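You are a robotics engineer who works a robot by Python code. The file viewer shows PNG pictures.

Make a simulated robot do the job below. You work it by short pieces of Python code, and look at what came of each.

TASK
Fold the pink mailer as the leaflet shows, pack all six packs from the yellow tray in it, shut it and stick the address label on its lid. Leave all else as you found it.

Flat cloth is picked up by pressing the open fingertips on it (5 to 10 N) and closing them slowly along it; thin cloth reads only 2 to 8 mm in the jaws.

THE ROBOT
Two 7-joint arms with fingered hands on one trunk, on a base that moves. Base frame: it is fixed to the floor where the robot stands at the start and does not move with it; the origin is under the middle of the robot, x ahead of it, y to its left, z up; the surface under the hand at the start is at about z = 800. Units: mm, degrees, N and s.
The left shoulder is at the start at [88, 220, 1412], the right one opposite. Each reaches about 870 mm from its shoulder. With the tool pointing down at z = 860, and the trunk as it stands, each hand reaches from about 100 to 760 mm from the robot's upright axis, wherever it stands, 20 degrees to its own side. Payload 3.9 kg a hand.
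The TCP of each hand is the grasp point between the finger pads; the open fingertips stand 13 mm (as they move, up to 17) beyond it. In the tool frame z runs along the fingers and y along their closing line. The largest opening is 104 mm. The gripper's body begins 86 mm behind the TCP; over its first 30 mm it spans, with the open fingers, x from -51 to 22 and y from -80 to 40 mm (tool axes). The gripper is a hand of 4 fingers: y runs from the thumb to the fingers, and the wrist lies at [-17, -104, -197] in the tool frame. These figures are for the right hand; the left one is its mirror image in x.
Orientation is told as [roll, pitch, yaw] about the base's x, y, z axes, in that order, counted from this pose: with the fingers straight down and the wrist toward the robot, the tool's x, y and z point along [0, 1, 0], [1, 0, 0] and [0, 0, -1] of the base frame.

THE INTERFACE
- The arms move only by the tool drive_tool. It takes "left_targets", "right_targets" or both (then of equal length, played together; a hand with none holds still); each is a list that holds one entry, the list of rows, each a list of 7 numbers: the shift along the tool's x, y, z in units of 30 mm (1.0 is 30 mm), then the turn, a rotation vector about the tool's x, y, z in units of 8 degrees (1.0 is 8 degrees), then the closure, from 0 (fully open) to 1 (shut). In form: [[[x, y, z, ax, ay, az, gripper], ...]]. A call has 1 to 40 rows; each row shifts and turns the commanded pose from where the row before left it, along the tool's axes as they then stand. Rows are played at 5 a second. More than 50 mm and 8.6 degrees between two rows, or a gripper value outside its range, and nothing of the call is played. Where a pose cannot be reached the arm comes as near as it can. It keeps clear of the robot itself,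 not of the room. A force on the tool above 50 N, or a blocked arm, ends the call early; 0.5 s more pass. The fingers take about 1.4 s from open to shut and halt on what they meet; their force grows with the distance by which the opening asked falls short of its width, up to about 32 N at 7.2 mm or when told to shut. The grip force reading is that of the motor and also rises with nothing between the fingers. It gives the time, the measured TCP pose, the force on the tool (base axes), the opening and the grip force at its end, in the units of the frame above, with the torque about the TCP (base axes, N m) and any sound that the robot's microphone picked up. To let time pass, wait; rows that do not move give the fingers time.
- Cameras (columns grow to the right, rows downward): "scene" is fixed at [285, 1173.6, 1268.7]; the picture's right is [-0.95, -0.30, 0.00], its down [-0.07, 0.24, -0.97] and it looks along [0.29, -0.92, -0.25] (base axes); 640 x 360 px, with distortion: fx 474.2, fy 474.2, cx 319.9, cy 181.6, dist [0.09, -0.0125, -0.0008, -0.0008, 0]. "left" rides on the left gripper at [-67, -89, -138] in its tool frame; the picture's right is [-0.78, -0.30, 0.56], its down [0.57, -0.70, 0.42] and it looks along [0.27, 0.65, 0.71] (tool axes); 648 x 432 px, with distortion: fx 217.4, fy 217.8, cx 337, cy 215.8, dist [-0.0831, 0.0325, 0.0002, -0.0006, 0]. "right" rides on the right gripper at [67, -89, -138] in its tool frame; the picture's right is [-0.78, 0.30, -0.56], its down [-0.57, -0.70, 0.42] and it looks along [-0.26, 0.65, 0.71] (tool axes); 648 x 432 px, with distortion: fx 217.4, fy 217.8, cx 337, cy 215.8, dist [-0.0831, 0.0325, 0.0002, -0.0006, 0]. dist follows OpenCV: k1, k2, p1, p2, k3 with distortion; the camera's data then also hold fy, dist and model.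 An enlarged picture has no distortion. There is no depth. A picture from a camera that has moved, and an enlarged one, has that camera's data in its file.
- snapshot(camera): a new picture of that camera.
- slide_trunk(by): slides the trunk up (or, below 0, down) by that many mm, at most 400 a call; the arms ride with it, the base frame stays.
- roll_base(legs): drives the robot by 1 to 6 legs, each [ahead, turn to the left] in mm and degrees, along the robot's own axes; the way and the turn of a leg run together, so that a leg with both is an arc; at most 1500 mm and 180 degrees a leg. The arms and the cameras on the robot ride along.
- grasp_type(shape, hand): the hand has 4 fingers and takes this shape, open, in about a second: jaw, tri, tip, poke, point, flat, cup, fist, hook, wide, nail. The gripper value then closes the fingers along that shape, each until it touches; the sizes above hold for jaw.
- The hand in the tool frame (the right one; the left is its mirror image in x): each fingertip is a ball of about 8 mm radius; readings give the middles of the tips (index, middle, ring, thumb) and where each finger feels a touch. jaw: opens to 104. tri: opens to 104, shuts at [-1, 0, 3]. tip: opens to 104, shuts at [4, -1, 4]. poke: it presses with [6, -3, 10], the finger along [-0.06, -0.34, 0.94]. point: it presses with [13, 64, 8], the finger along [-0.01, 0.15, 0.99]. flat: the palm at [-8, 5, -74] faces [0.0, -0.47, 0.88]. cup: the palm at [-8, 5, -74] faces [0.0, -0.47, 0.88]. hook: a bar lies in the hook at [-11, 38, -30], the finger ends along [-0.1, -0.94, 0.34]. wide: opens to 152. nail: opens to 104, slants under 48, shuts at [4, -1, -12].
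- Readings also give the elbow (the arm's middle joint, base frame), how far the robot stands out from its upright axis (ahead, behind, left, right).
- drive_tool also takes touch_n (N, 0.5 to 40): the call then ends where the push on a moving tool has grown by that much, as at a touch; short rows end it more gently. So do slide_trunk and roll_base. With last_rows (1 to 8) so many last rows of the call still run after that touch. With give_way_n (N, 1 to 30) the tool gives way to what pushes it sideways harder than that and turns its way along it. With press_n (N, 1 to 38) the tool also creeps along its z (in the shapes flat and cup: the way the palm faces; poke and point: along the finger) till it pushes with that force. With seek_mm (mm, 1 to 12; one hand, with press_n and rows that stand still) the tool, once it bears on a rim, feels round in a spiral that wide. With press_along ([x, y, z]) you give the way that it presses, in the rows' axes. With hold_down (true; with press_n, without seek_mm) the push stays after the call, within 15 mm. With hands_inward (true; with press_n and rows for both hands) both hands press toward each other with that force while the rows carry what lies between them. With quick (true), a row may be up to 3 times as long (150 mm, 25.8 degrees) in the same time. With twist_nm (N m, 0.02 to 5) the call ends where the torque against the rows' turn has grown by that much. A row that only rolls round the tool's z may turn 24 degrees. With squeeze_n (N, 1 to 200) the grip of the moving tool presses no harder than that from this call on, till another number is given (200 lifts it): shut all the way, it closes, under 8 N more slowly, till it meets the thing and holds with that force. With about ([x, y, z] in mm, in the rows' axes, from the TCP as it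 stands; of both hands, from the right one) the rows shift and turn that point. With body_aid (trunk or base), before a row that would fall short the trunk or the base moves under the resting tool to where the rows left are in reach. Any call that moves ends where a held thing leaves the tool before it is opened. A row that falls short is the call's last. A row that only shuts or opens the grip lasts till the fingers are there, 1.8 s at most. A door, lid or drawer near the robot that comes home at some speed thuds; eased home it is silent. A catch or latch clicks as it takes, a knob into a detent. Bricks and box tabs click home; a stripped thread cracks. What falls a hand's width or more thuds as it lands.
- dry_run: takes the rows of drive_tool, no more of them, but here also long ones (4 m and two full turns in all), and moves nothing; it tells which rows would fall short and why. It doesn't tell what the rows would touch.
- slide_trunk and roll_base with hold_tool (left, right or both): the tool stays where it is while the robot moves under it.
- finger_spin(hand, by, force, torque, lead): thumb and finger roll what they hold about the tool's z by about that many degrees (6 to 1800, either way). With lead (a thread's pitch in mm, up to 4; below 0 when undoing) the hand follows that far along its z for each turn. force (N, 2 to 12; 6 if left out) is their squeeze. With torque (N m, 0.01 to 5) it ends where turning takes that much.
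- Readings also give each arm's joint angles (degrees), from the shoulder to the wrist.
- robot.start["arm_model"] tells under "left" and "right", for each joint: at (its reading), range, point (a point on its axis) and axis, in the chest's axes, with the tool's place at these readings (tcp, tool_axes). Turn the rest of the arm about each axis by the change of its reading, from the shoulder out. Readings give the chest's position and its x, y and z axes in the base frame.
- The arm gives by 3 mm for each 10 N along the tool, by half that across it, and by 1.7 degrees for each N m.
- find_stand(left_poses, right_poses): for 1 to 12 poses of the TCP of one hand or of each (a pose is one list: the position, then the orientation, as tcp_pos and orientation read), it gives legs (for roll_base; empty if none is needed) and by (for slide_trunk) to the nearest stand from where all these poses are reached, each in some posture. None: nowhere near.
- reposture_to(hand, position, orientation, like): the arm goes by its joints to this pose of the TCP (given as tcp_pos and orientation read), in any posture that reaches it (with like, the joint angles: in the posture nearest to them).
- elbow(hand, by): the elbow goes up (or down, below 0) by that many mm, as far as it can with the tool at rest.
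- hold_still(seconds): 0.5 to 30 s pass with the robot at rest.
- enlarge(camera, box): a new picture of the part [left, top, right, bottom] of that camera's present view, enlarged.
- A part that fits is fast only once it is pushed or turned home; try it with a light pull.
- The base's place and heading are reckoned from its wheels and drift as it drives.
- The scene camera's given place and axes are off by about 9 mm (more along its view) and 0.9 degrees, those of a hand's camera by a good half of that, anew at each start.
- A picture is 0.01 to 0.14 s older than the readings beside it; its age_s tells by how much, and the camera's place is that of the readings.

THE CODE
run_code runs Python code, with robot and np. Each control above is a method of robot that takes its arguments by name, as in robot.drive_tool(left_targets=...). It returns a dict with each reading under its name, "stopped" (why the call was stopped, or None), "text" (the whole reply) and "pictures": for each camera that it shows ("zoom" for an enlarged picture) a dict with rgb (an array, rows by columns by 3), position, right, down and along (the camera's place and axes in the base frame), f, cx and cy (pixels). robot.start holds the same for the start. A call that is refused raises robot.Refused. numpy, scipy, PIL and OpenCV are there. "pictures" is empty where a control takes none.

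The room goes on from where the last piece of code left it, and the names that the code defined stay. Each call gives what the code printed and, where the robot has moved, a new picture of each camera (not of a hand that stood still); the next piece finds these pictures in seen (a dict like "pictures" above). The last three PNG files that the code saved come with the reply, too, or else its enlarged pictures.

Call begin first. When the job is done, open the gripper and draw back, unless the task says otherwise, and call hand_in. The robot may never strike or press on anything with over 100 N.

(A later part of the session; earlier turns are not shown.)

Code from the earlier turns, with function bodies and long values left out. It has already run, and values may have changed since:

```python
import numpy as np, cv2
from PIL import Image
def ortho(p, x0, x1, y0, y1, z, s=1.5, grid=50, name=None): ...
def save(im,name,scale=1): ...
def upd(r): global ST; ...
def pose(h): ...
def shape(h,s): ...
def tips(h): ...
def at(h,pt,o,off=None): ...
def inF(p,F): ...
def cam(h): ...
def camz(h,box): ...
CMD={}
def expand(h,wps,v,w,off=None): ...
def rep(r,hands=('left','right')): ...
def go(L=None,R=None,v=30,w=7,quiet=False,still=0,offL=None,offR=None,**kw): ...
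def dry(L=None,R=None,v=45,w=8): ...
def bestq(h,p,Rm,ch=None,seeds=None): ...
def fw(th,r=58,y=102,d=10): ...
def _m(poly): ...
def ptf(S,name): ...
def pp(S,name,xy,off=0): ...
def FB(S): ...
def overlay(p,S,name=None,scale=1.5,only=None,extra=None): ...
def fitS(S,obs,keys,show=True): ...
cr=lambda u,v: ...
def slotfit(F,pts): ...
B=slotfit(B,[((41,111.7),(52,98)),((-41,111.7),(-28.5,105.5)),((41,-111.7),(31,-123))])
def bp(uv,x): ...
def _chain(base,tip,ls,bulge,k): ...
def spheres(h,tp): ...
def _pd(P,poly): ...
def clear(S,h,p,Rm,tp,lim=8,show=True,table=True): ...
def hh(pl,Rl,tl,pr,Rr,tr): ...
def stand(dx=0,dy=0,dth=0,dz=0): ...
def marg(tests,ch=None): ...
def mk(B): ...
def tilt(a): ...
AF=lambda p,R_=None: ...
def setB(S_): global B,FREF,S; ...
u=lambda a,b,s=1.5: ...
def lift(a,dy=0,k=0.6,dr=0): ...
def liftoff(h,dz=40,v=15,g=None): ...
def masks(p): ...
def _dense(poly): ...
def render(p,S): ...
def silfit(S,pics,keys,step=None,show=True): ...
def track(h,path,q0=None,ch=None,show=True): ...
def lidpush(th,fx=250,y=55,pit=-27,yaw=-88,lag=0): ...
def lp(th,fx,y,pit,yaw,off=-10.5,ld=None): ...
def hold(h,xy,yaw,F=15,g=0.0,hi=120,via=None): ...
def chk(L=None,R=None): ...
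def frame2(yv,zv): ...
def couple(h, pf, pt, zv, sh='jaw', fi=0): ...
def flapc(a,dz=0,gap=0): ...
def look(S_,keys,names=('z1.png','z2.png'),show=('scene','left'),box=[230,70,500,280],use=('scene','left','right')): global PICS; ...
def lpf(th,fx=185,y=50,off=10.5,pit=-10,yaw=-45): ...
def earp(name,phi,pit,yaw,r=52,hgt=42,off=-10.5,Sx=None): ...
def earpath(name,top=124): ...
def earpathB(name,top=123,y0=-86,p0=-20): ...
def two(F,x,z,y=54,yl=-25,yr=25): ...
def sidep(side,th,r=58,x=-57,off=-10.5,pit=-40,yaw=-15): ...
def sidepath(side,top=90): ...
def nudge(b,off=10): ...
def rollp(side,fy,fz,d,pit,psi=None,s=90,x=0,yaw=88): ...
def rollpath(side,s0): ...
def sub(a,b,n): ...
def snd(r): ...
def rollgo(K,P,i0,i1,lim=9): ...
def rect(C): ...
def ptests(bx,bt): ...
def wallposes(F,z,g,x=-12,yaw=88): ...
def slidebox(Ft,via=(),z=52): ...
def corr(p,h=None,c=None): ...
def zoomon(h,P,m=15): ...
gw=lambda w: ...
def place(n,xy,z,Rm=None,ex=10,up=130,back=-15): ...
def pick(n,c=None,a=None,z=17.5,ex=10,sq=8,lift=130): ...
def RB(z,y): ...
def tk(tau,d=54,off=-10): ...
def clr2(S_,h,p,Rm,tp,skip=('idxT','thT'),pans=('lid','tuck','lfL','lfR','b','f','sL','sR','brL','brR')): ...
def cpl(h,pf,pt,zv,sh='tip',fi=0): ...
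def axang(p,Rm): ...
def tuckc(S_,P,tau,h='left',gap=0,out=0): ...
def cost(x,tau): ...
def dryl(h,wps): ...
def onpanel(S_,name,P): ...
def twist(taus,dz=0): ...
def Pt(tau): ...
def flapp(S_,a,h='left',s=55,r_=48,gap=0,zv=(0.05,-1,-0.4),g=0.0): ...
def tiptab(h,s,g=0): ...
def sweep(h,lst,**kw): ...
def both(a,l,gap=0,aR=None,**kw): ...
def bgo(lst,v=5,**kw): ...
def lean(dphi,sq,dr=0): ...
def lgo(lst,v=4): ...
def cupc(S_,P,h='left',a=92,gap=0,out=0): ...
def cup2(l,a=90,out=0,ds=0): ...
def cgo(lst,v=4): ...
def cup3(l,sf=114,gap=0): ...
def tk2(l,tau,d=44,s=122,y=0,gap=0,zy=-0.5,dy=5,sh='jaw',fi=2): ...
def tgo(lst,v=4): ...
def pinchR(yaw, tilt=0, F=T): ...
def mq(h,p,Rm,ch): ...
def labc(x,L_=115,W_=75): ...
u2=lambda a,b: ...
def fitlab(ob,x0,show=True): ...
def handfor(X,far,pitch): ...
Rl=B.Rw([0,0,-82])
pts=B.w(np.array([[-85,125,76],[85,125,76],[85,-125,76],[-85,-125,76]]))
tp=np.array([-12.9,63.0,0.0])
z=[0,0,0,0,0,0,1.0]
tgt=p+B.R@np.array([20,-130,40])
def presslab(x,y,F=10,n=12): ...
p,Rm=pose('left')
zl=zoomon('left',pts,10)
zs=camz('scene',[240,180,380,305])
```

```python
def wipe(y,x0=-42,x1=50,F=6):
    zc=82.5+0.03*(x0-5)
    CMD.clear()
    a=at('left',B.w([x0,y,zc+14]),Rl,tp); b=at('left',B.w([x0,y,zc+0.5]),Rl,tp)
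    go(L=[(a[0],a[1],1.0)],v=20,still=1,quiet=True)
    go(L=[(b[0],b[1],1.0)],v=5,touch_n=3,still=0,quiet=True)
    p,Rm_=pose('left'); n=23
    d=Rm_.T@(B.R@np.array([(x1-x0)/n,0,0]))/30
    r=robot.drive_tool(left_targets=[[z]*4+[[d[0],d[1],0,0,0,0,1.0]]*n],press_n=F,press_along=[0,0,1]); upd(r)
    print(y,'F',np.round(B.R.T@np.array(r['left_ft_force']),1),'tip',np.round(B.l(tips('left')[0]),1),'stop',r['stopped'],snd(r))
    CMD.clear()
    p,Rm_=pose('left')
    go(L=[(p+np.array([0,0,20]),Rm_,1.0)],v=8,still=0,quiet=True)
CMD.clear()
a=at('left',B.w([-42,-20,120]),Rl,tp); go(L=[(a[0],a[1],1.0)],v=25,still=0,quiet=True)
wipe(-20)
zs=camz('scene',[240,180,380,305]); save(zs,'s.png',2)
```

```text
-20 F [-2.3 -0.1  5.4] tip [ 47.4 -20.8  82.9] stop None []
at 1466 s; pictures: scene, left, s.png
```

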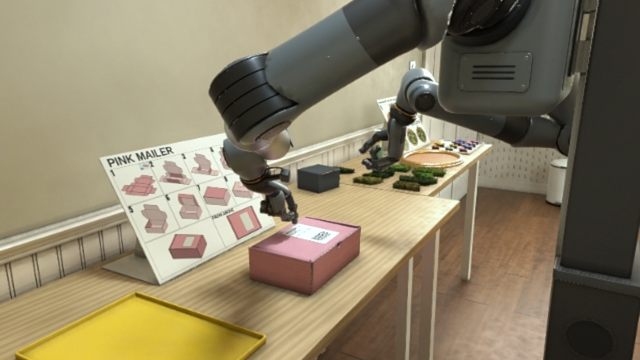

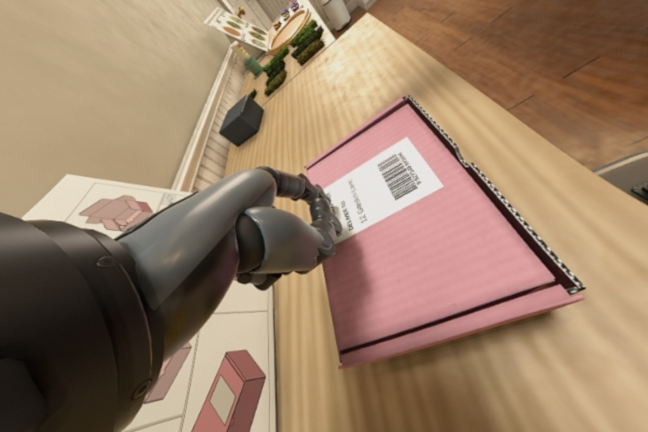

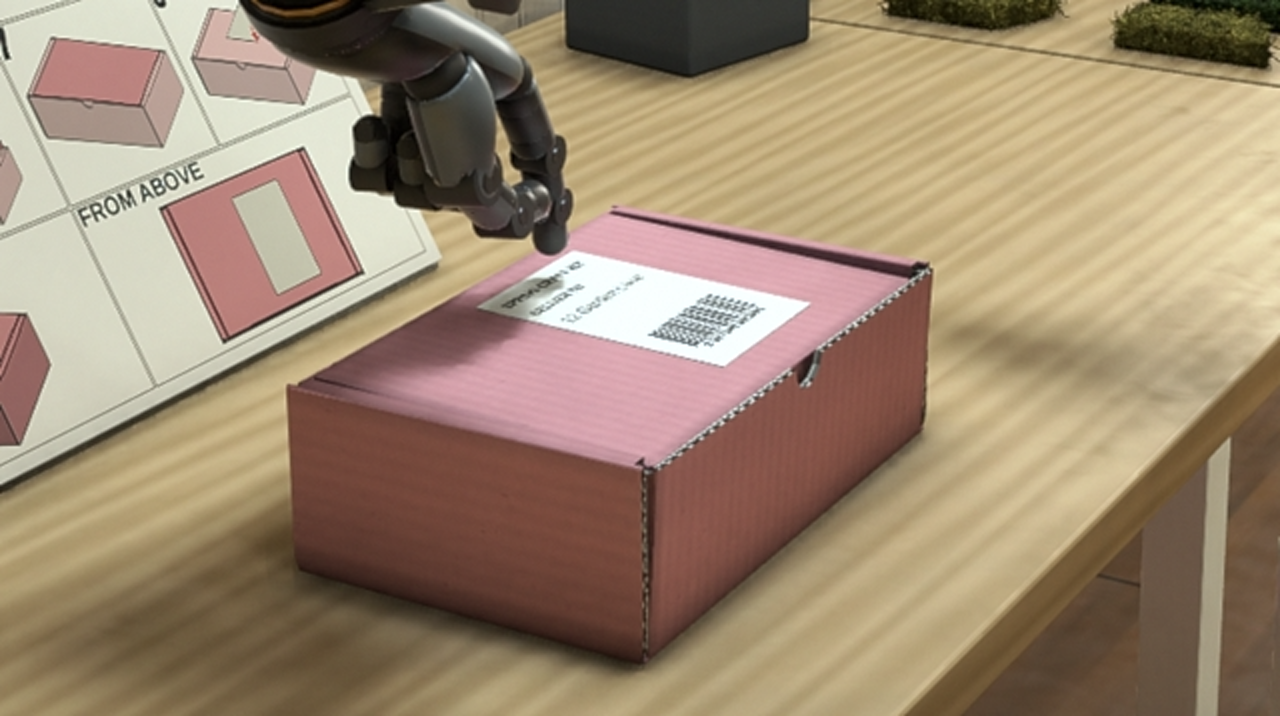

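```python
wipe(6); wipe(-46)
CMD.clear()
p,Rm=pose('left')
r=go(L=[(p+np.array([0,0,20]),Rm,1.0),(np.array(at('left',B.w([73,-20,150]),Rl,tp)[0]),Rm,1.0)],v=20,still=2)
zl=zoomon('left',pts,10); save(zl,'zl.png',2)
ortho(inF(zl,B),-100,100,-140,140,76,4,20,'ol.png')
zs=camz('scene',[240,180,380,305]); save(zs,'s.png',2)
```

```text
6 F [-2.2 -0.4  5.2] tip [47.3  3.3 83.3] stop None []
-46 F [-2.2 -0.8  5.2] tip [ 49.1 -46.7  82.7] stop None []
t=1486.9
 L p [76.6, 43.4, 149.9] o [-0.1, 0.2, -82.2] F [-0.2, -1.3, 0.2] w 0.2 ff 0.0 idx [72, -22, 150] th [63, 11, 176] q [48, 48, -68, 100, 81, -45, -29]
at 1487 s; pictures: scene, left, zl.png, ol.png, s.png
```

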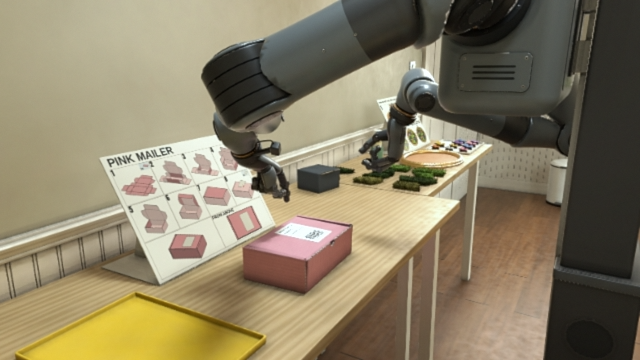

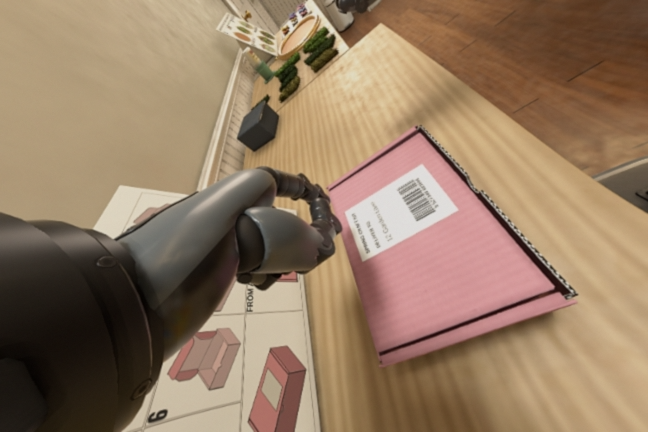

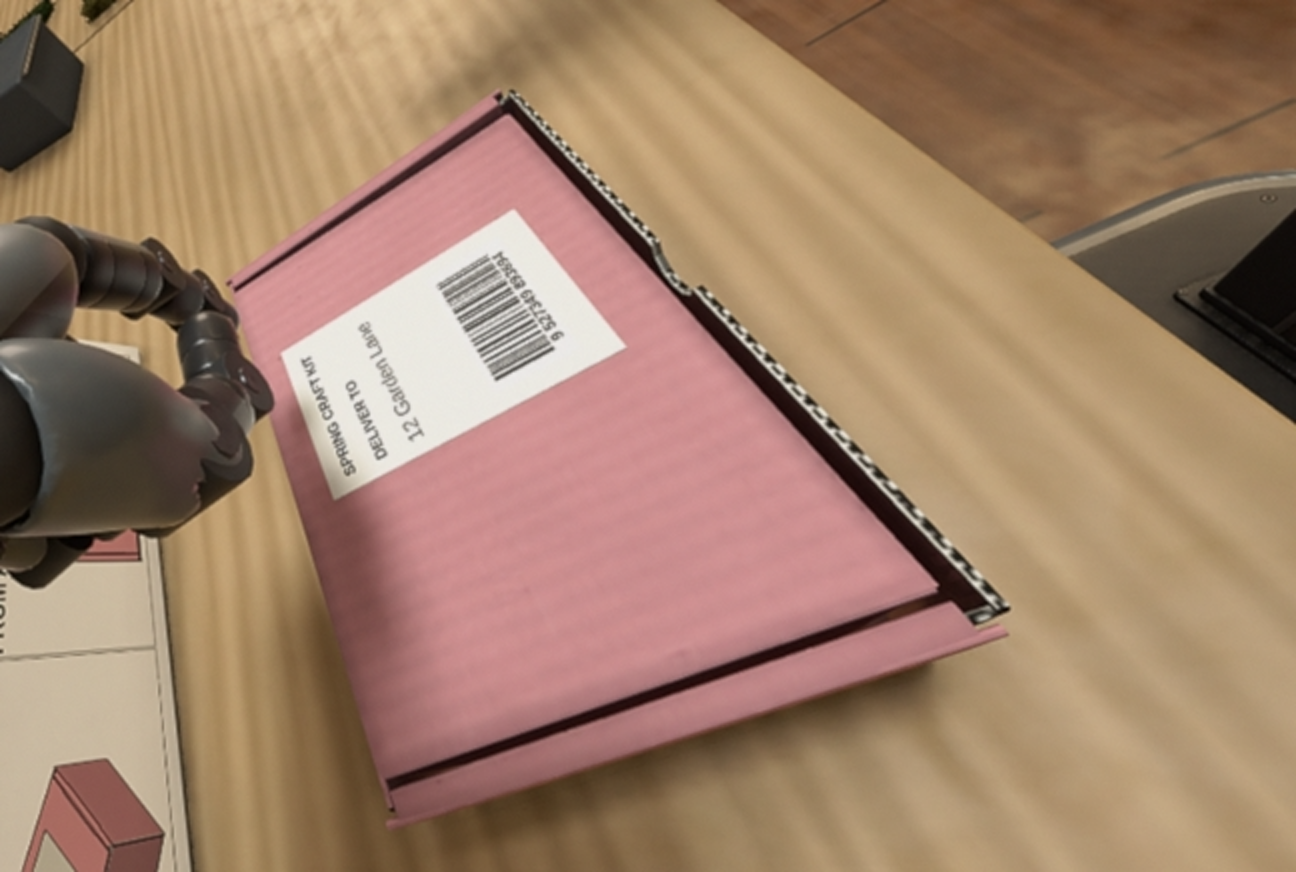

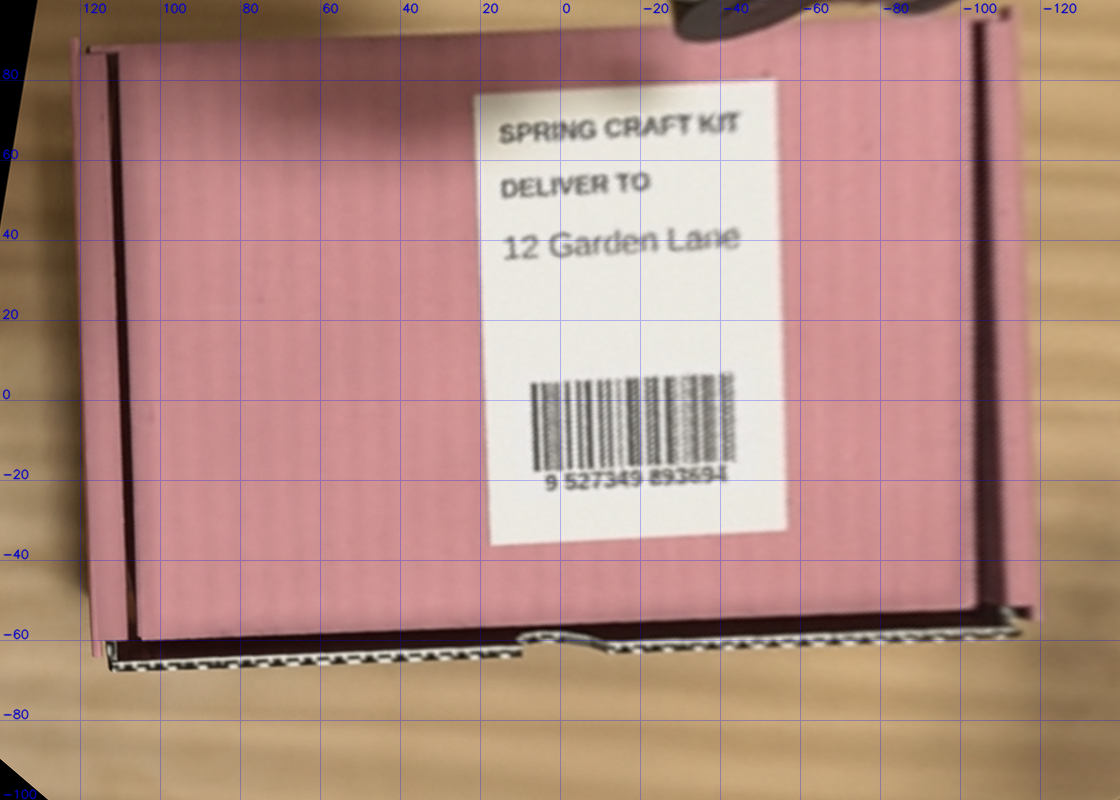

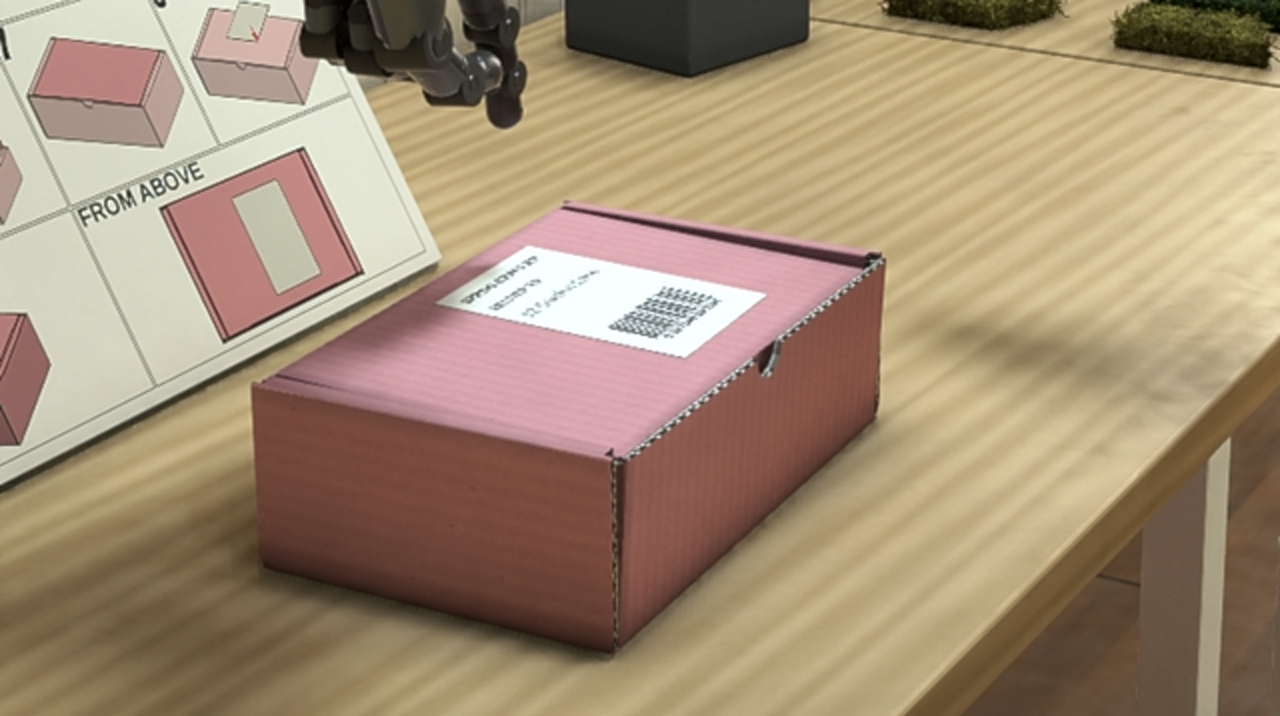

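```python
CMD.clear()
p,Rm=pose('left')
t1=p+B.R@np.array([-30,40,120])
chk(L=[(t1,Rm,0.0)])
r=go(L=[(t1,Rm,0.0)],v=20,still=1)
shape('left','jaw'); CMD.clear()
p,Rm=pose('right')
t2=p+B.R@np.array([10,0,50])
chk(R=[(t2,Rm,0.0)])
r=go(R=[(t2,Rm,0.5),(t2,Rm,0.0)],v=15,still=6)
r=robot.hold_still(seconds=15); upd(r)
print(r['left_width'],r['right_width'],r['left_mean force'],r['right_mean force'],snd(r))
from PIL import Image
s0=robot.start['pictures']['scene']['rgb']; s1=cam('scene')['rgb']
Image.fromarray(np.vstack([s0,s1]).astype('uint8')).resize((1280,1440)).save('cmp.png')
zs=camz('scene',[235,180,375,305]); save(zs,'s.png',2)
```

```text
t=1488.9
 L p [48.2, 82.1, 269.8] o [-0.1, 0.2, -82.2] F [0.2, -0.1, 0.1] w 0.2 ff 0.1 idx [44, 17, 270] th [35, 50, 296] q [51, 65, -59, 120, 89, -52, -23]
Traceback (most recent call last):
  File "code216", line 9, in <module>
    chk(R=[(t2,Rm,0.0)])
    ~~~^^^^^^^^^^^^^^^^^
  File "code51", line 8, in chk
    if not t.startswith('every'): raise Exception(t.split('\n')[0])
                                  ^^^^^^^^^^^^^^^^^^^^^^^^^^^^^^^^^
Exception: right hand would fall short: row 1 (row 1: the arm would meet the robot's body; short by 26.0 mm and 0.0 degrees; another posture of the arm reaches the last pose; with body_aid the robot looks for a place from which the rows are in reach)
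at 1490 s; pictures: scene, left
```

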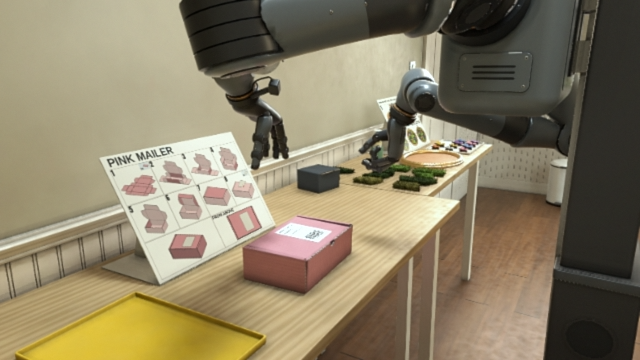

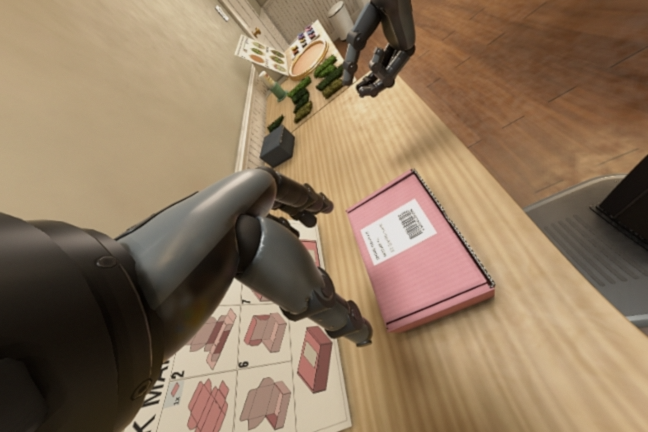

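```python
CMD.clear()
r=robot.drive_tool(right_targets=[[[0,0,0,0,0,0,0.0]]*6]); upd(r)
r=robot.hold_still(seconds=15); upd(r)
print(r['left_width'],r['right_width'],r['left_mean force'],r['right_mean force'],snd(r))
from PIL import Image
s0=robot.start['pictures']['scene']['rgb']; s1=cam('scene')['rgb']
Image.fromarray(np.vstack([s0,s1]).astype('uint8')).resize((1280,1440)).save('cmp.png')
zs=camz('scene',[235,180,375,305]); save(zs,'s.png',2)
zl=zoomon('left',pts,30); save(zl,'zl.png',2)
```

```text
96.6 97.5 [0.02, 0.0, 0.05] [0.0, 0.0, 0.05] []
at 1513 s; pictures: scene, right, left, cmp.png, s.png, zl.png
```

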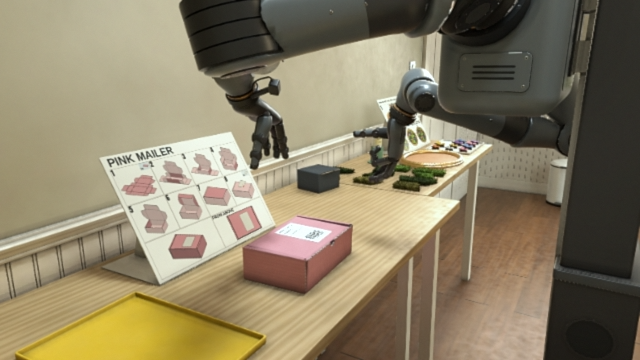

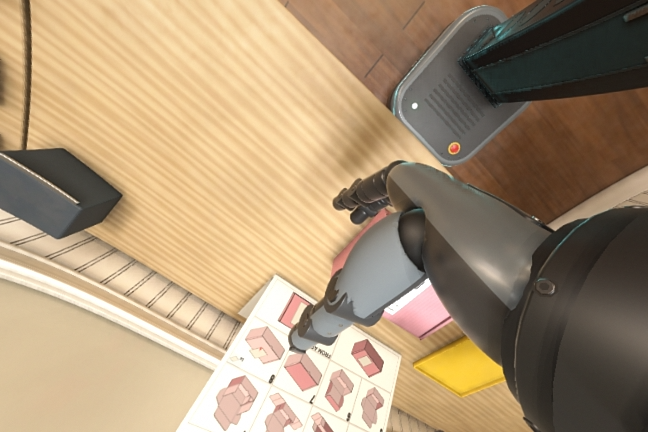

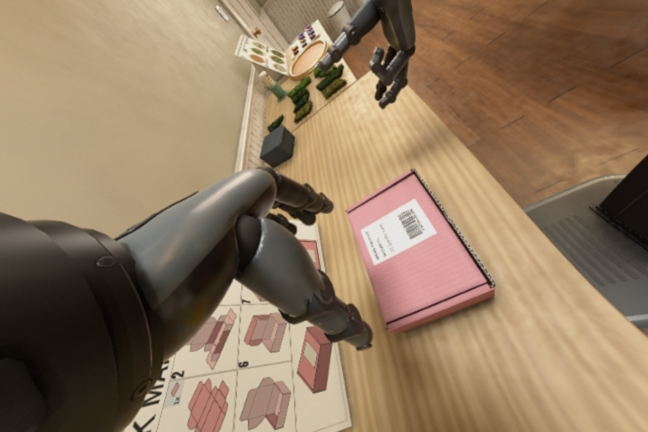

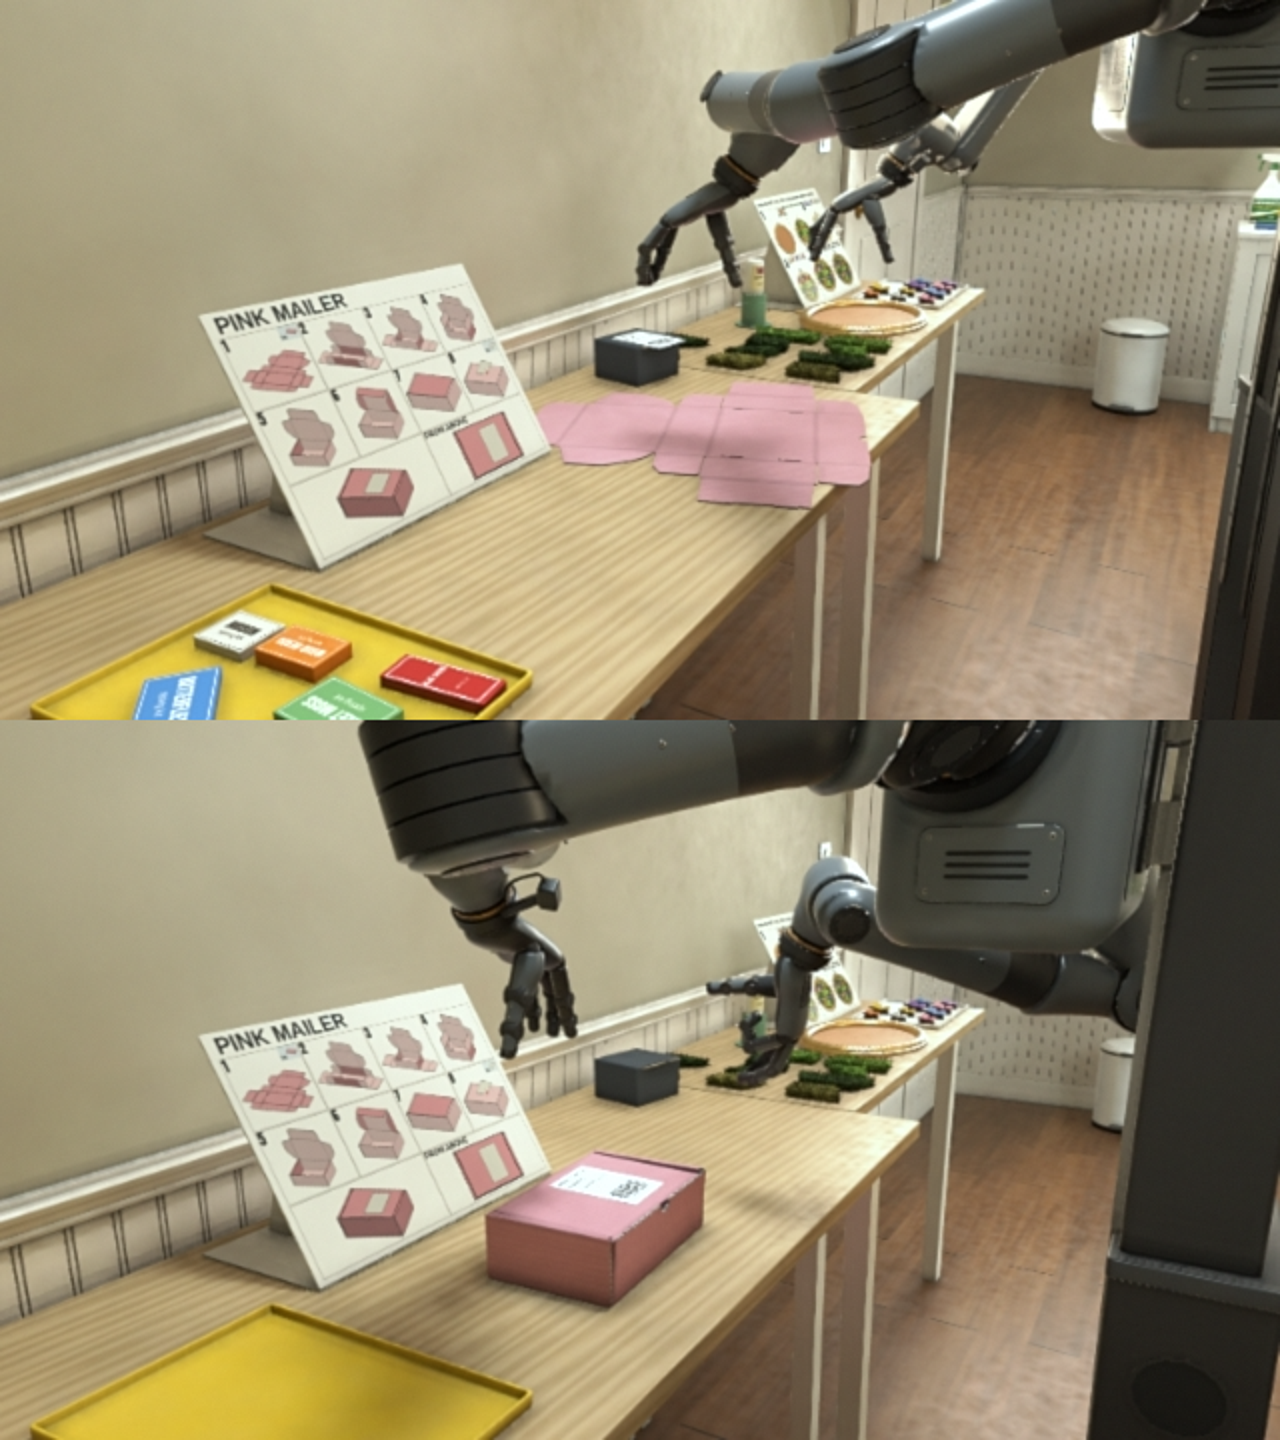

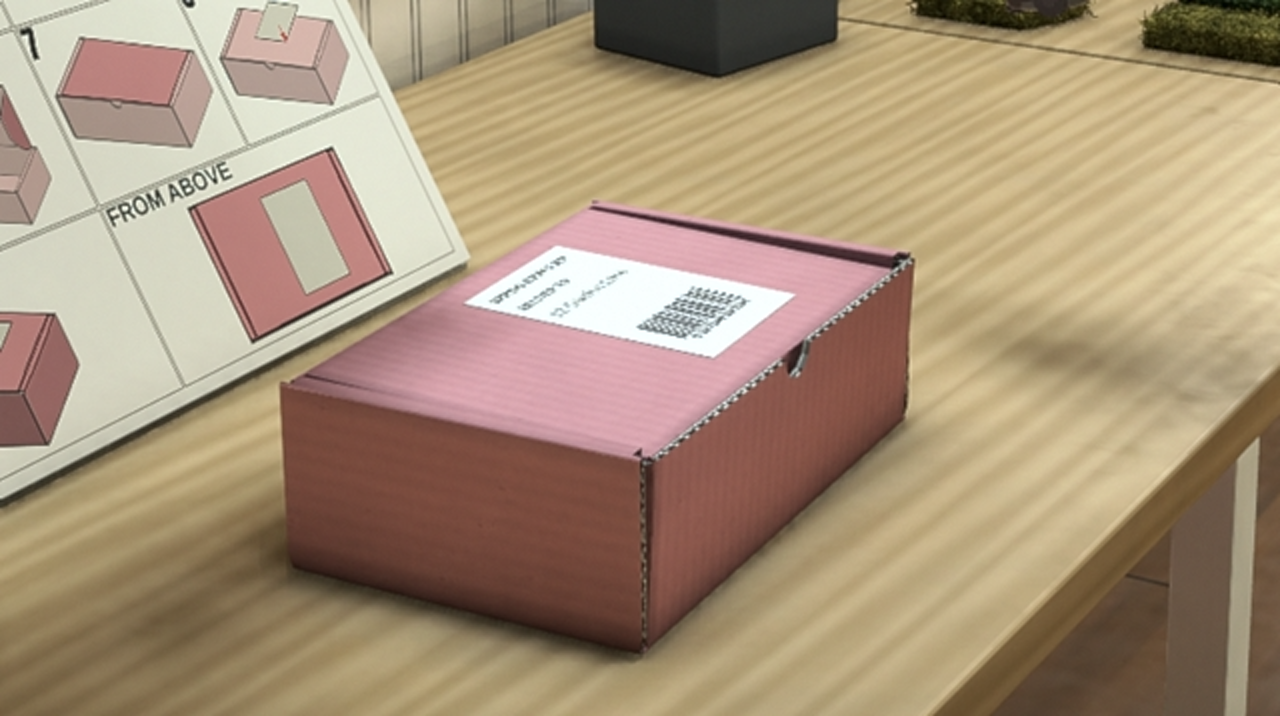

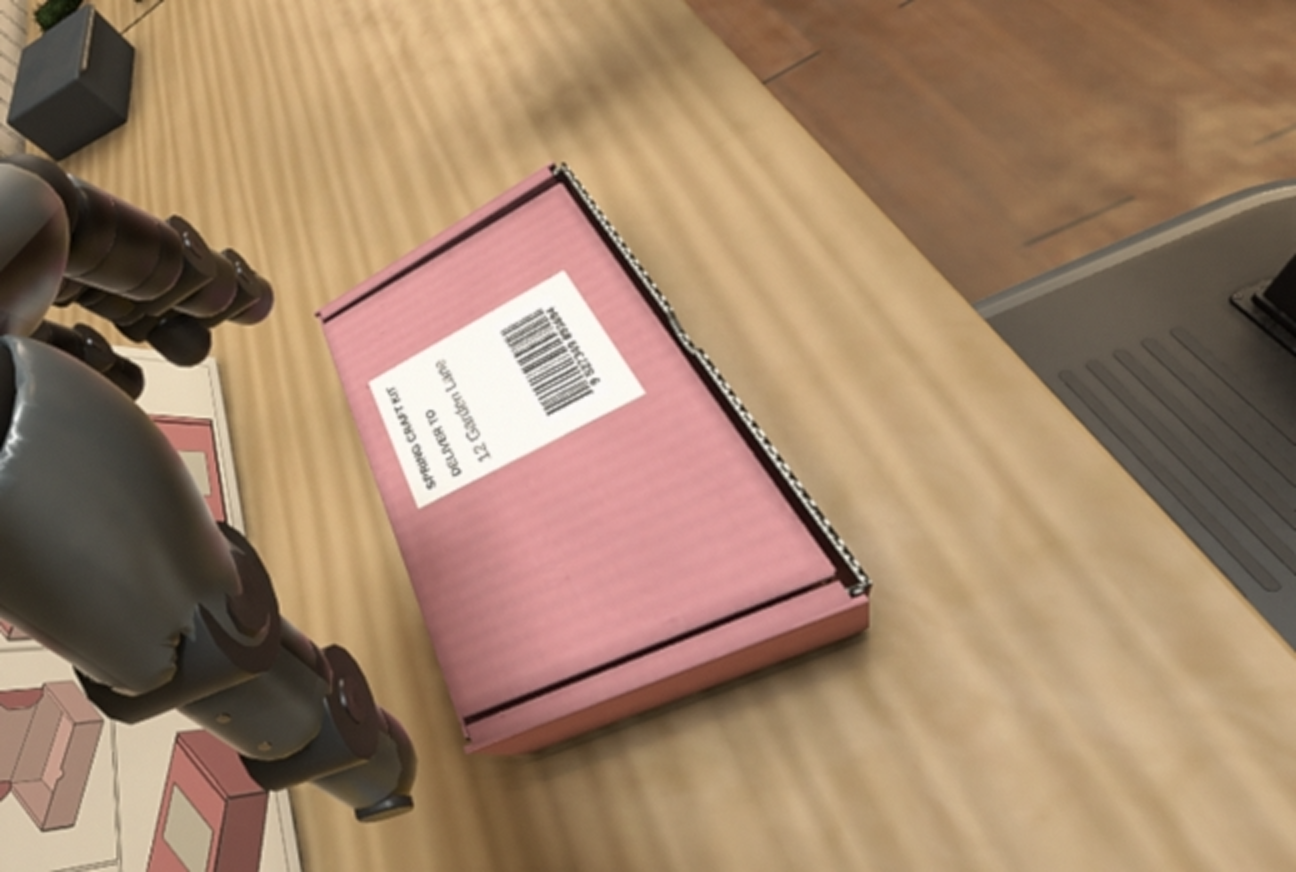

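```python
r=robot.slide_trunk(by=100); upd(r)
print(r['stopped'],r['left_tcp_pos'],r['right_tcp_pos'],r['left_width'],r['right_width'],snd(r))
zs=camz('scene',[235,180,375,305]); save(zs,'s.png',2)
```

```text
None [677.3, 290.7, 1168.6] [528.8, 21.8, 1132.0] 96.6 97.5 []
at 1517 s; pictures: scene, right, left, s.png
```

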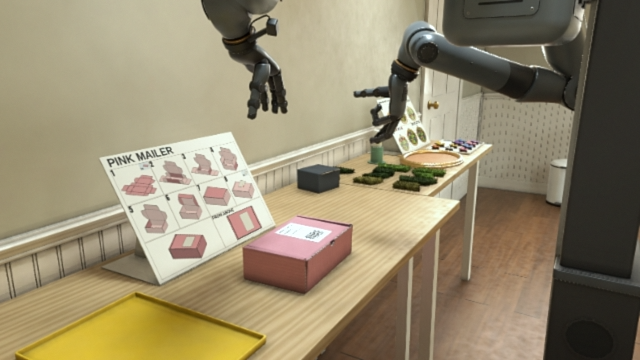

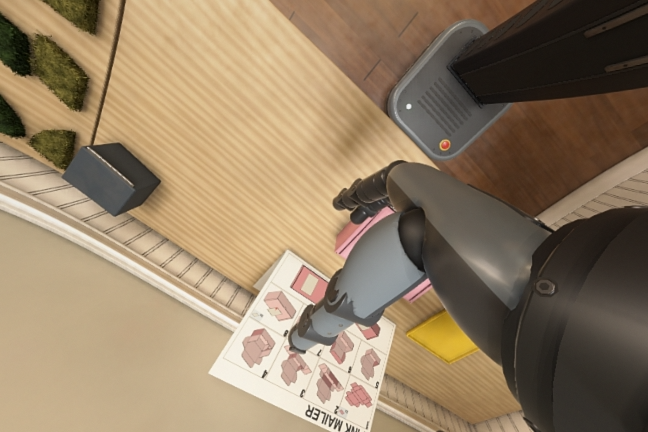

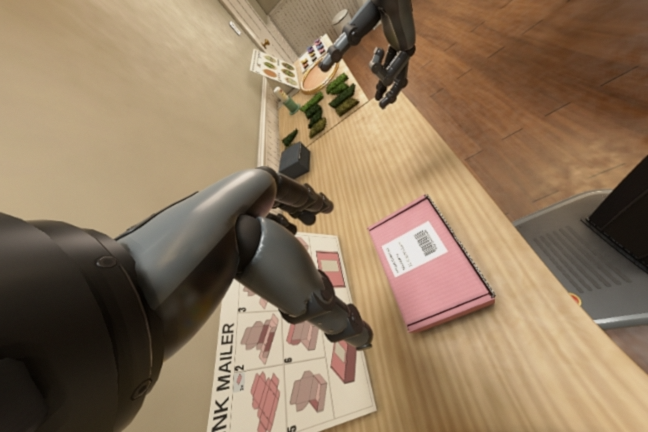

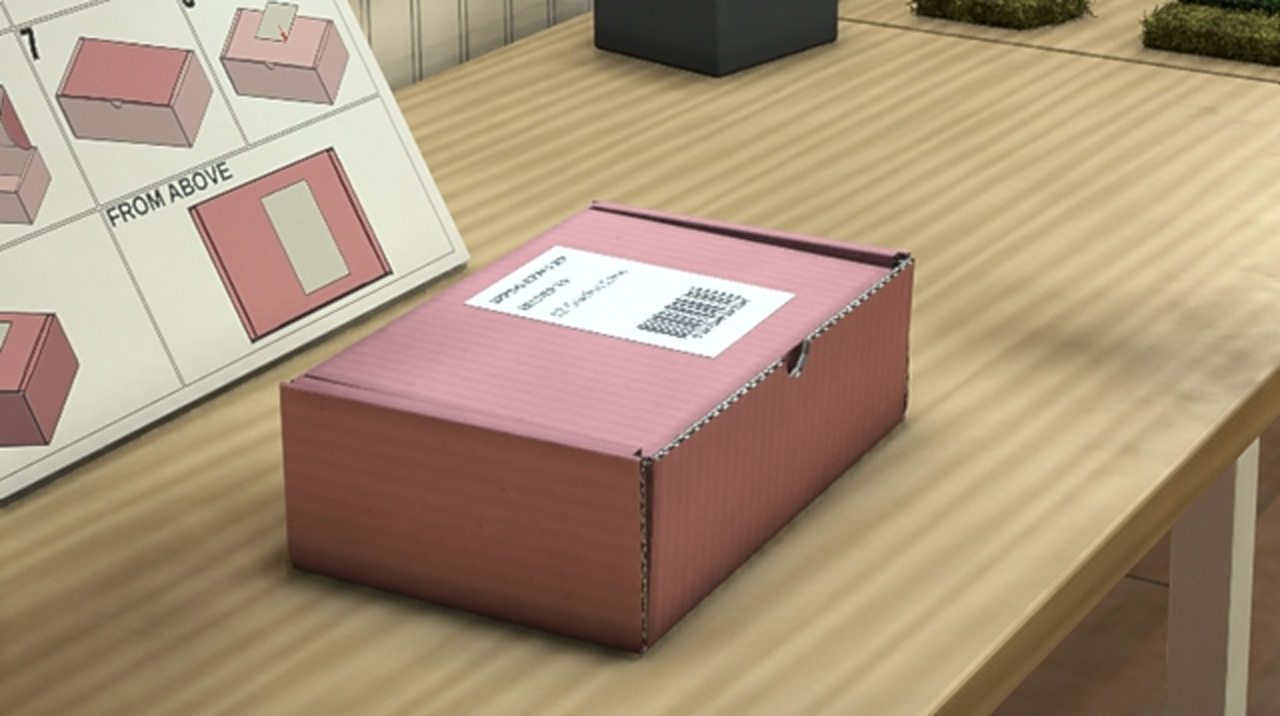

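Request:
hand_in()

```text
Handed in.
```

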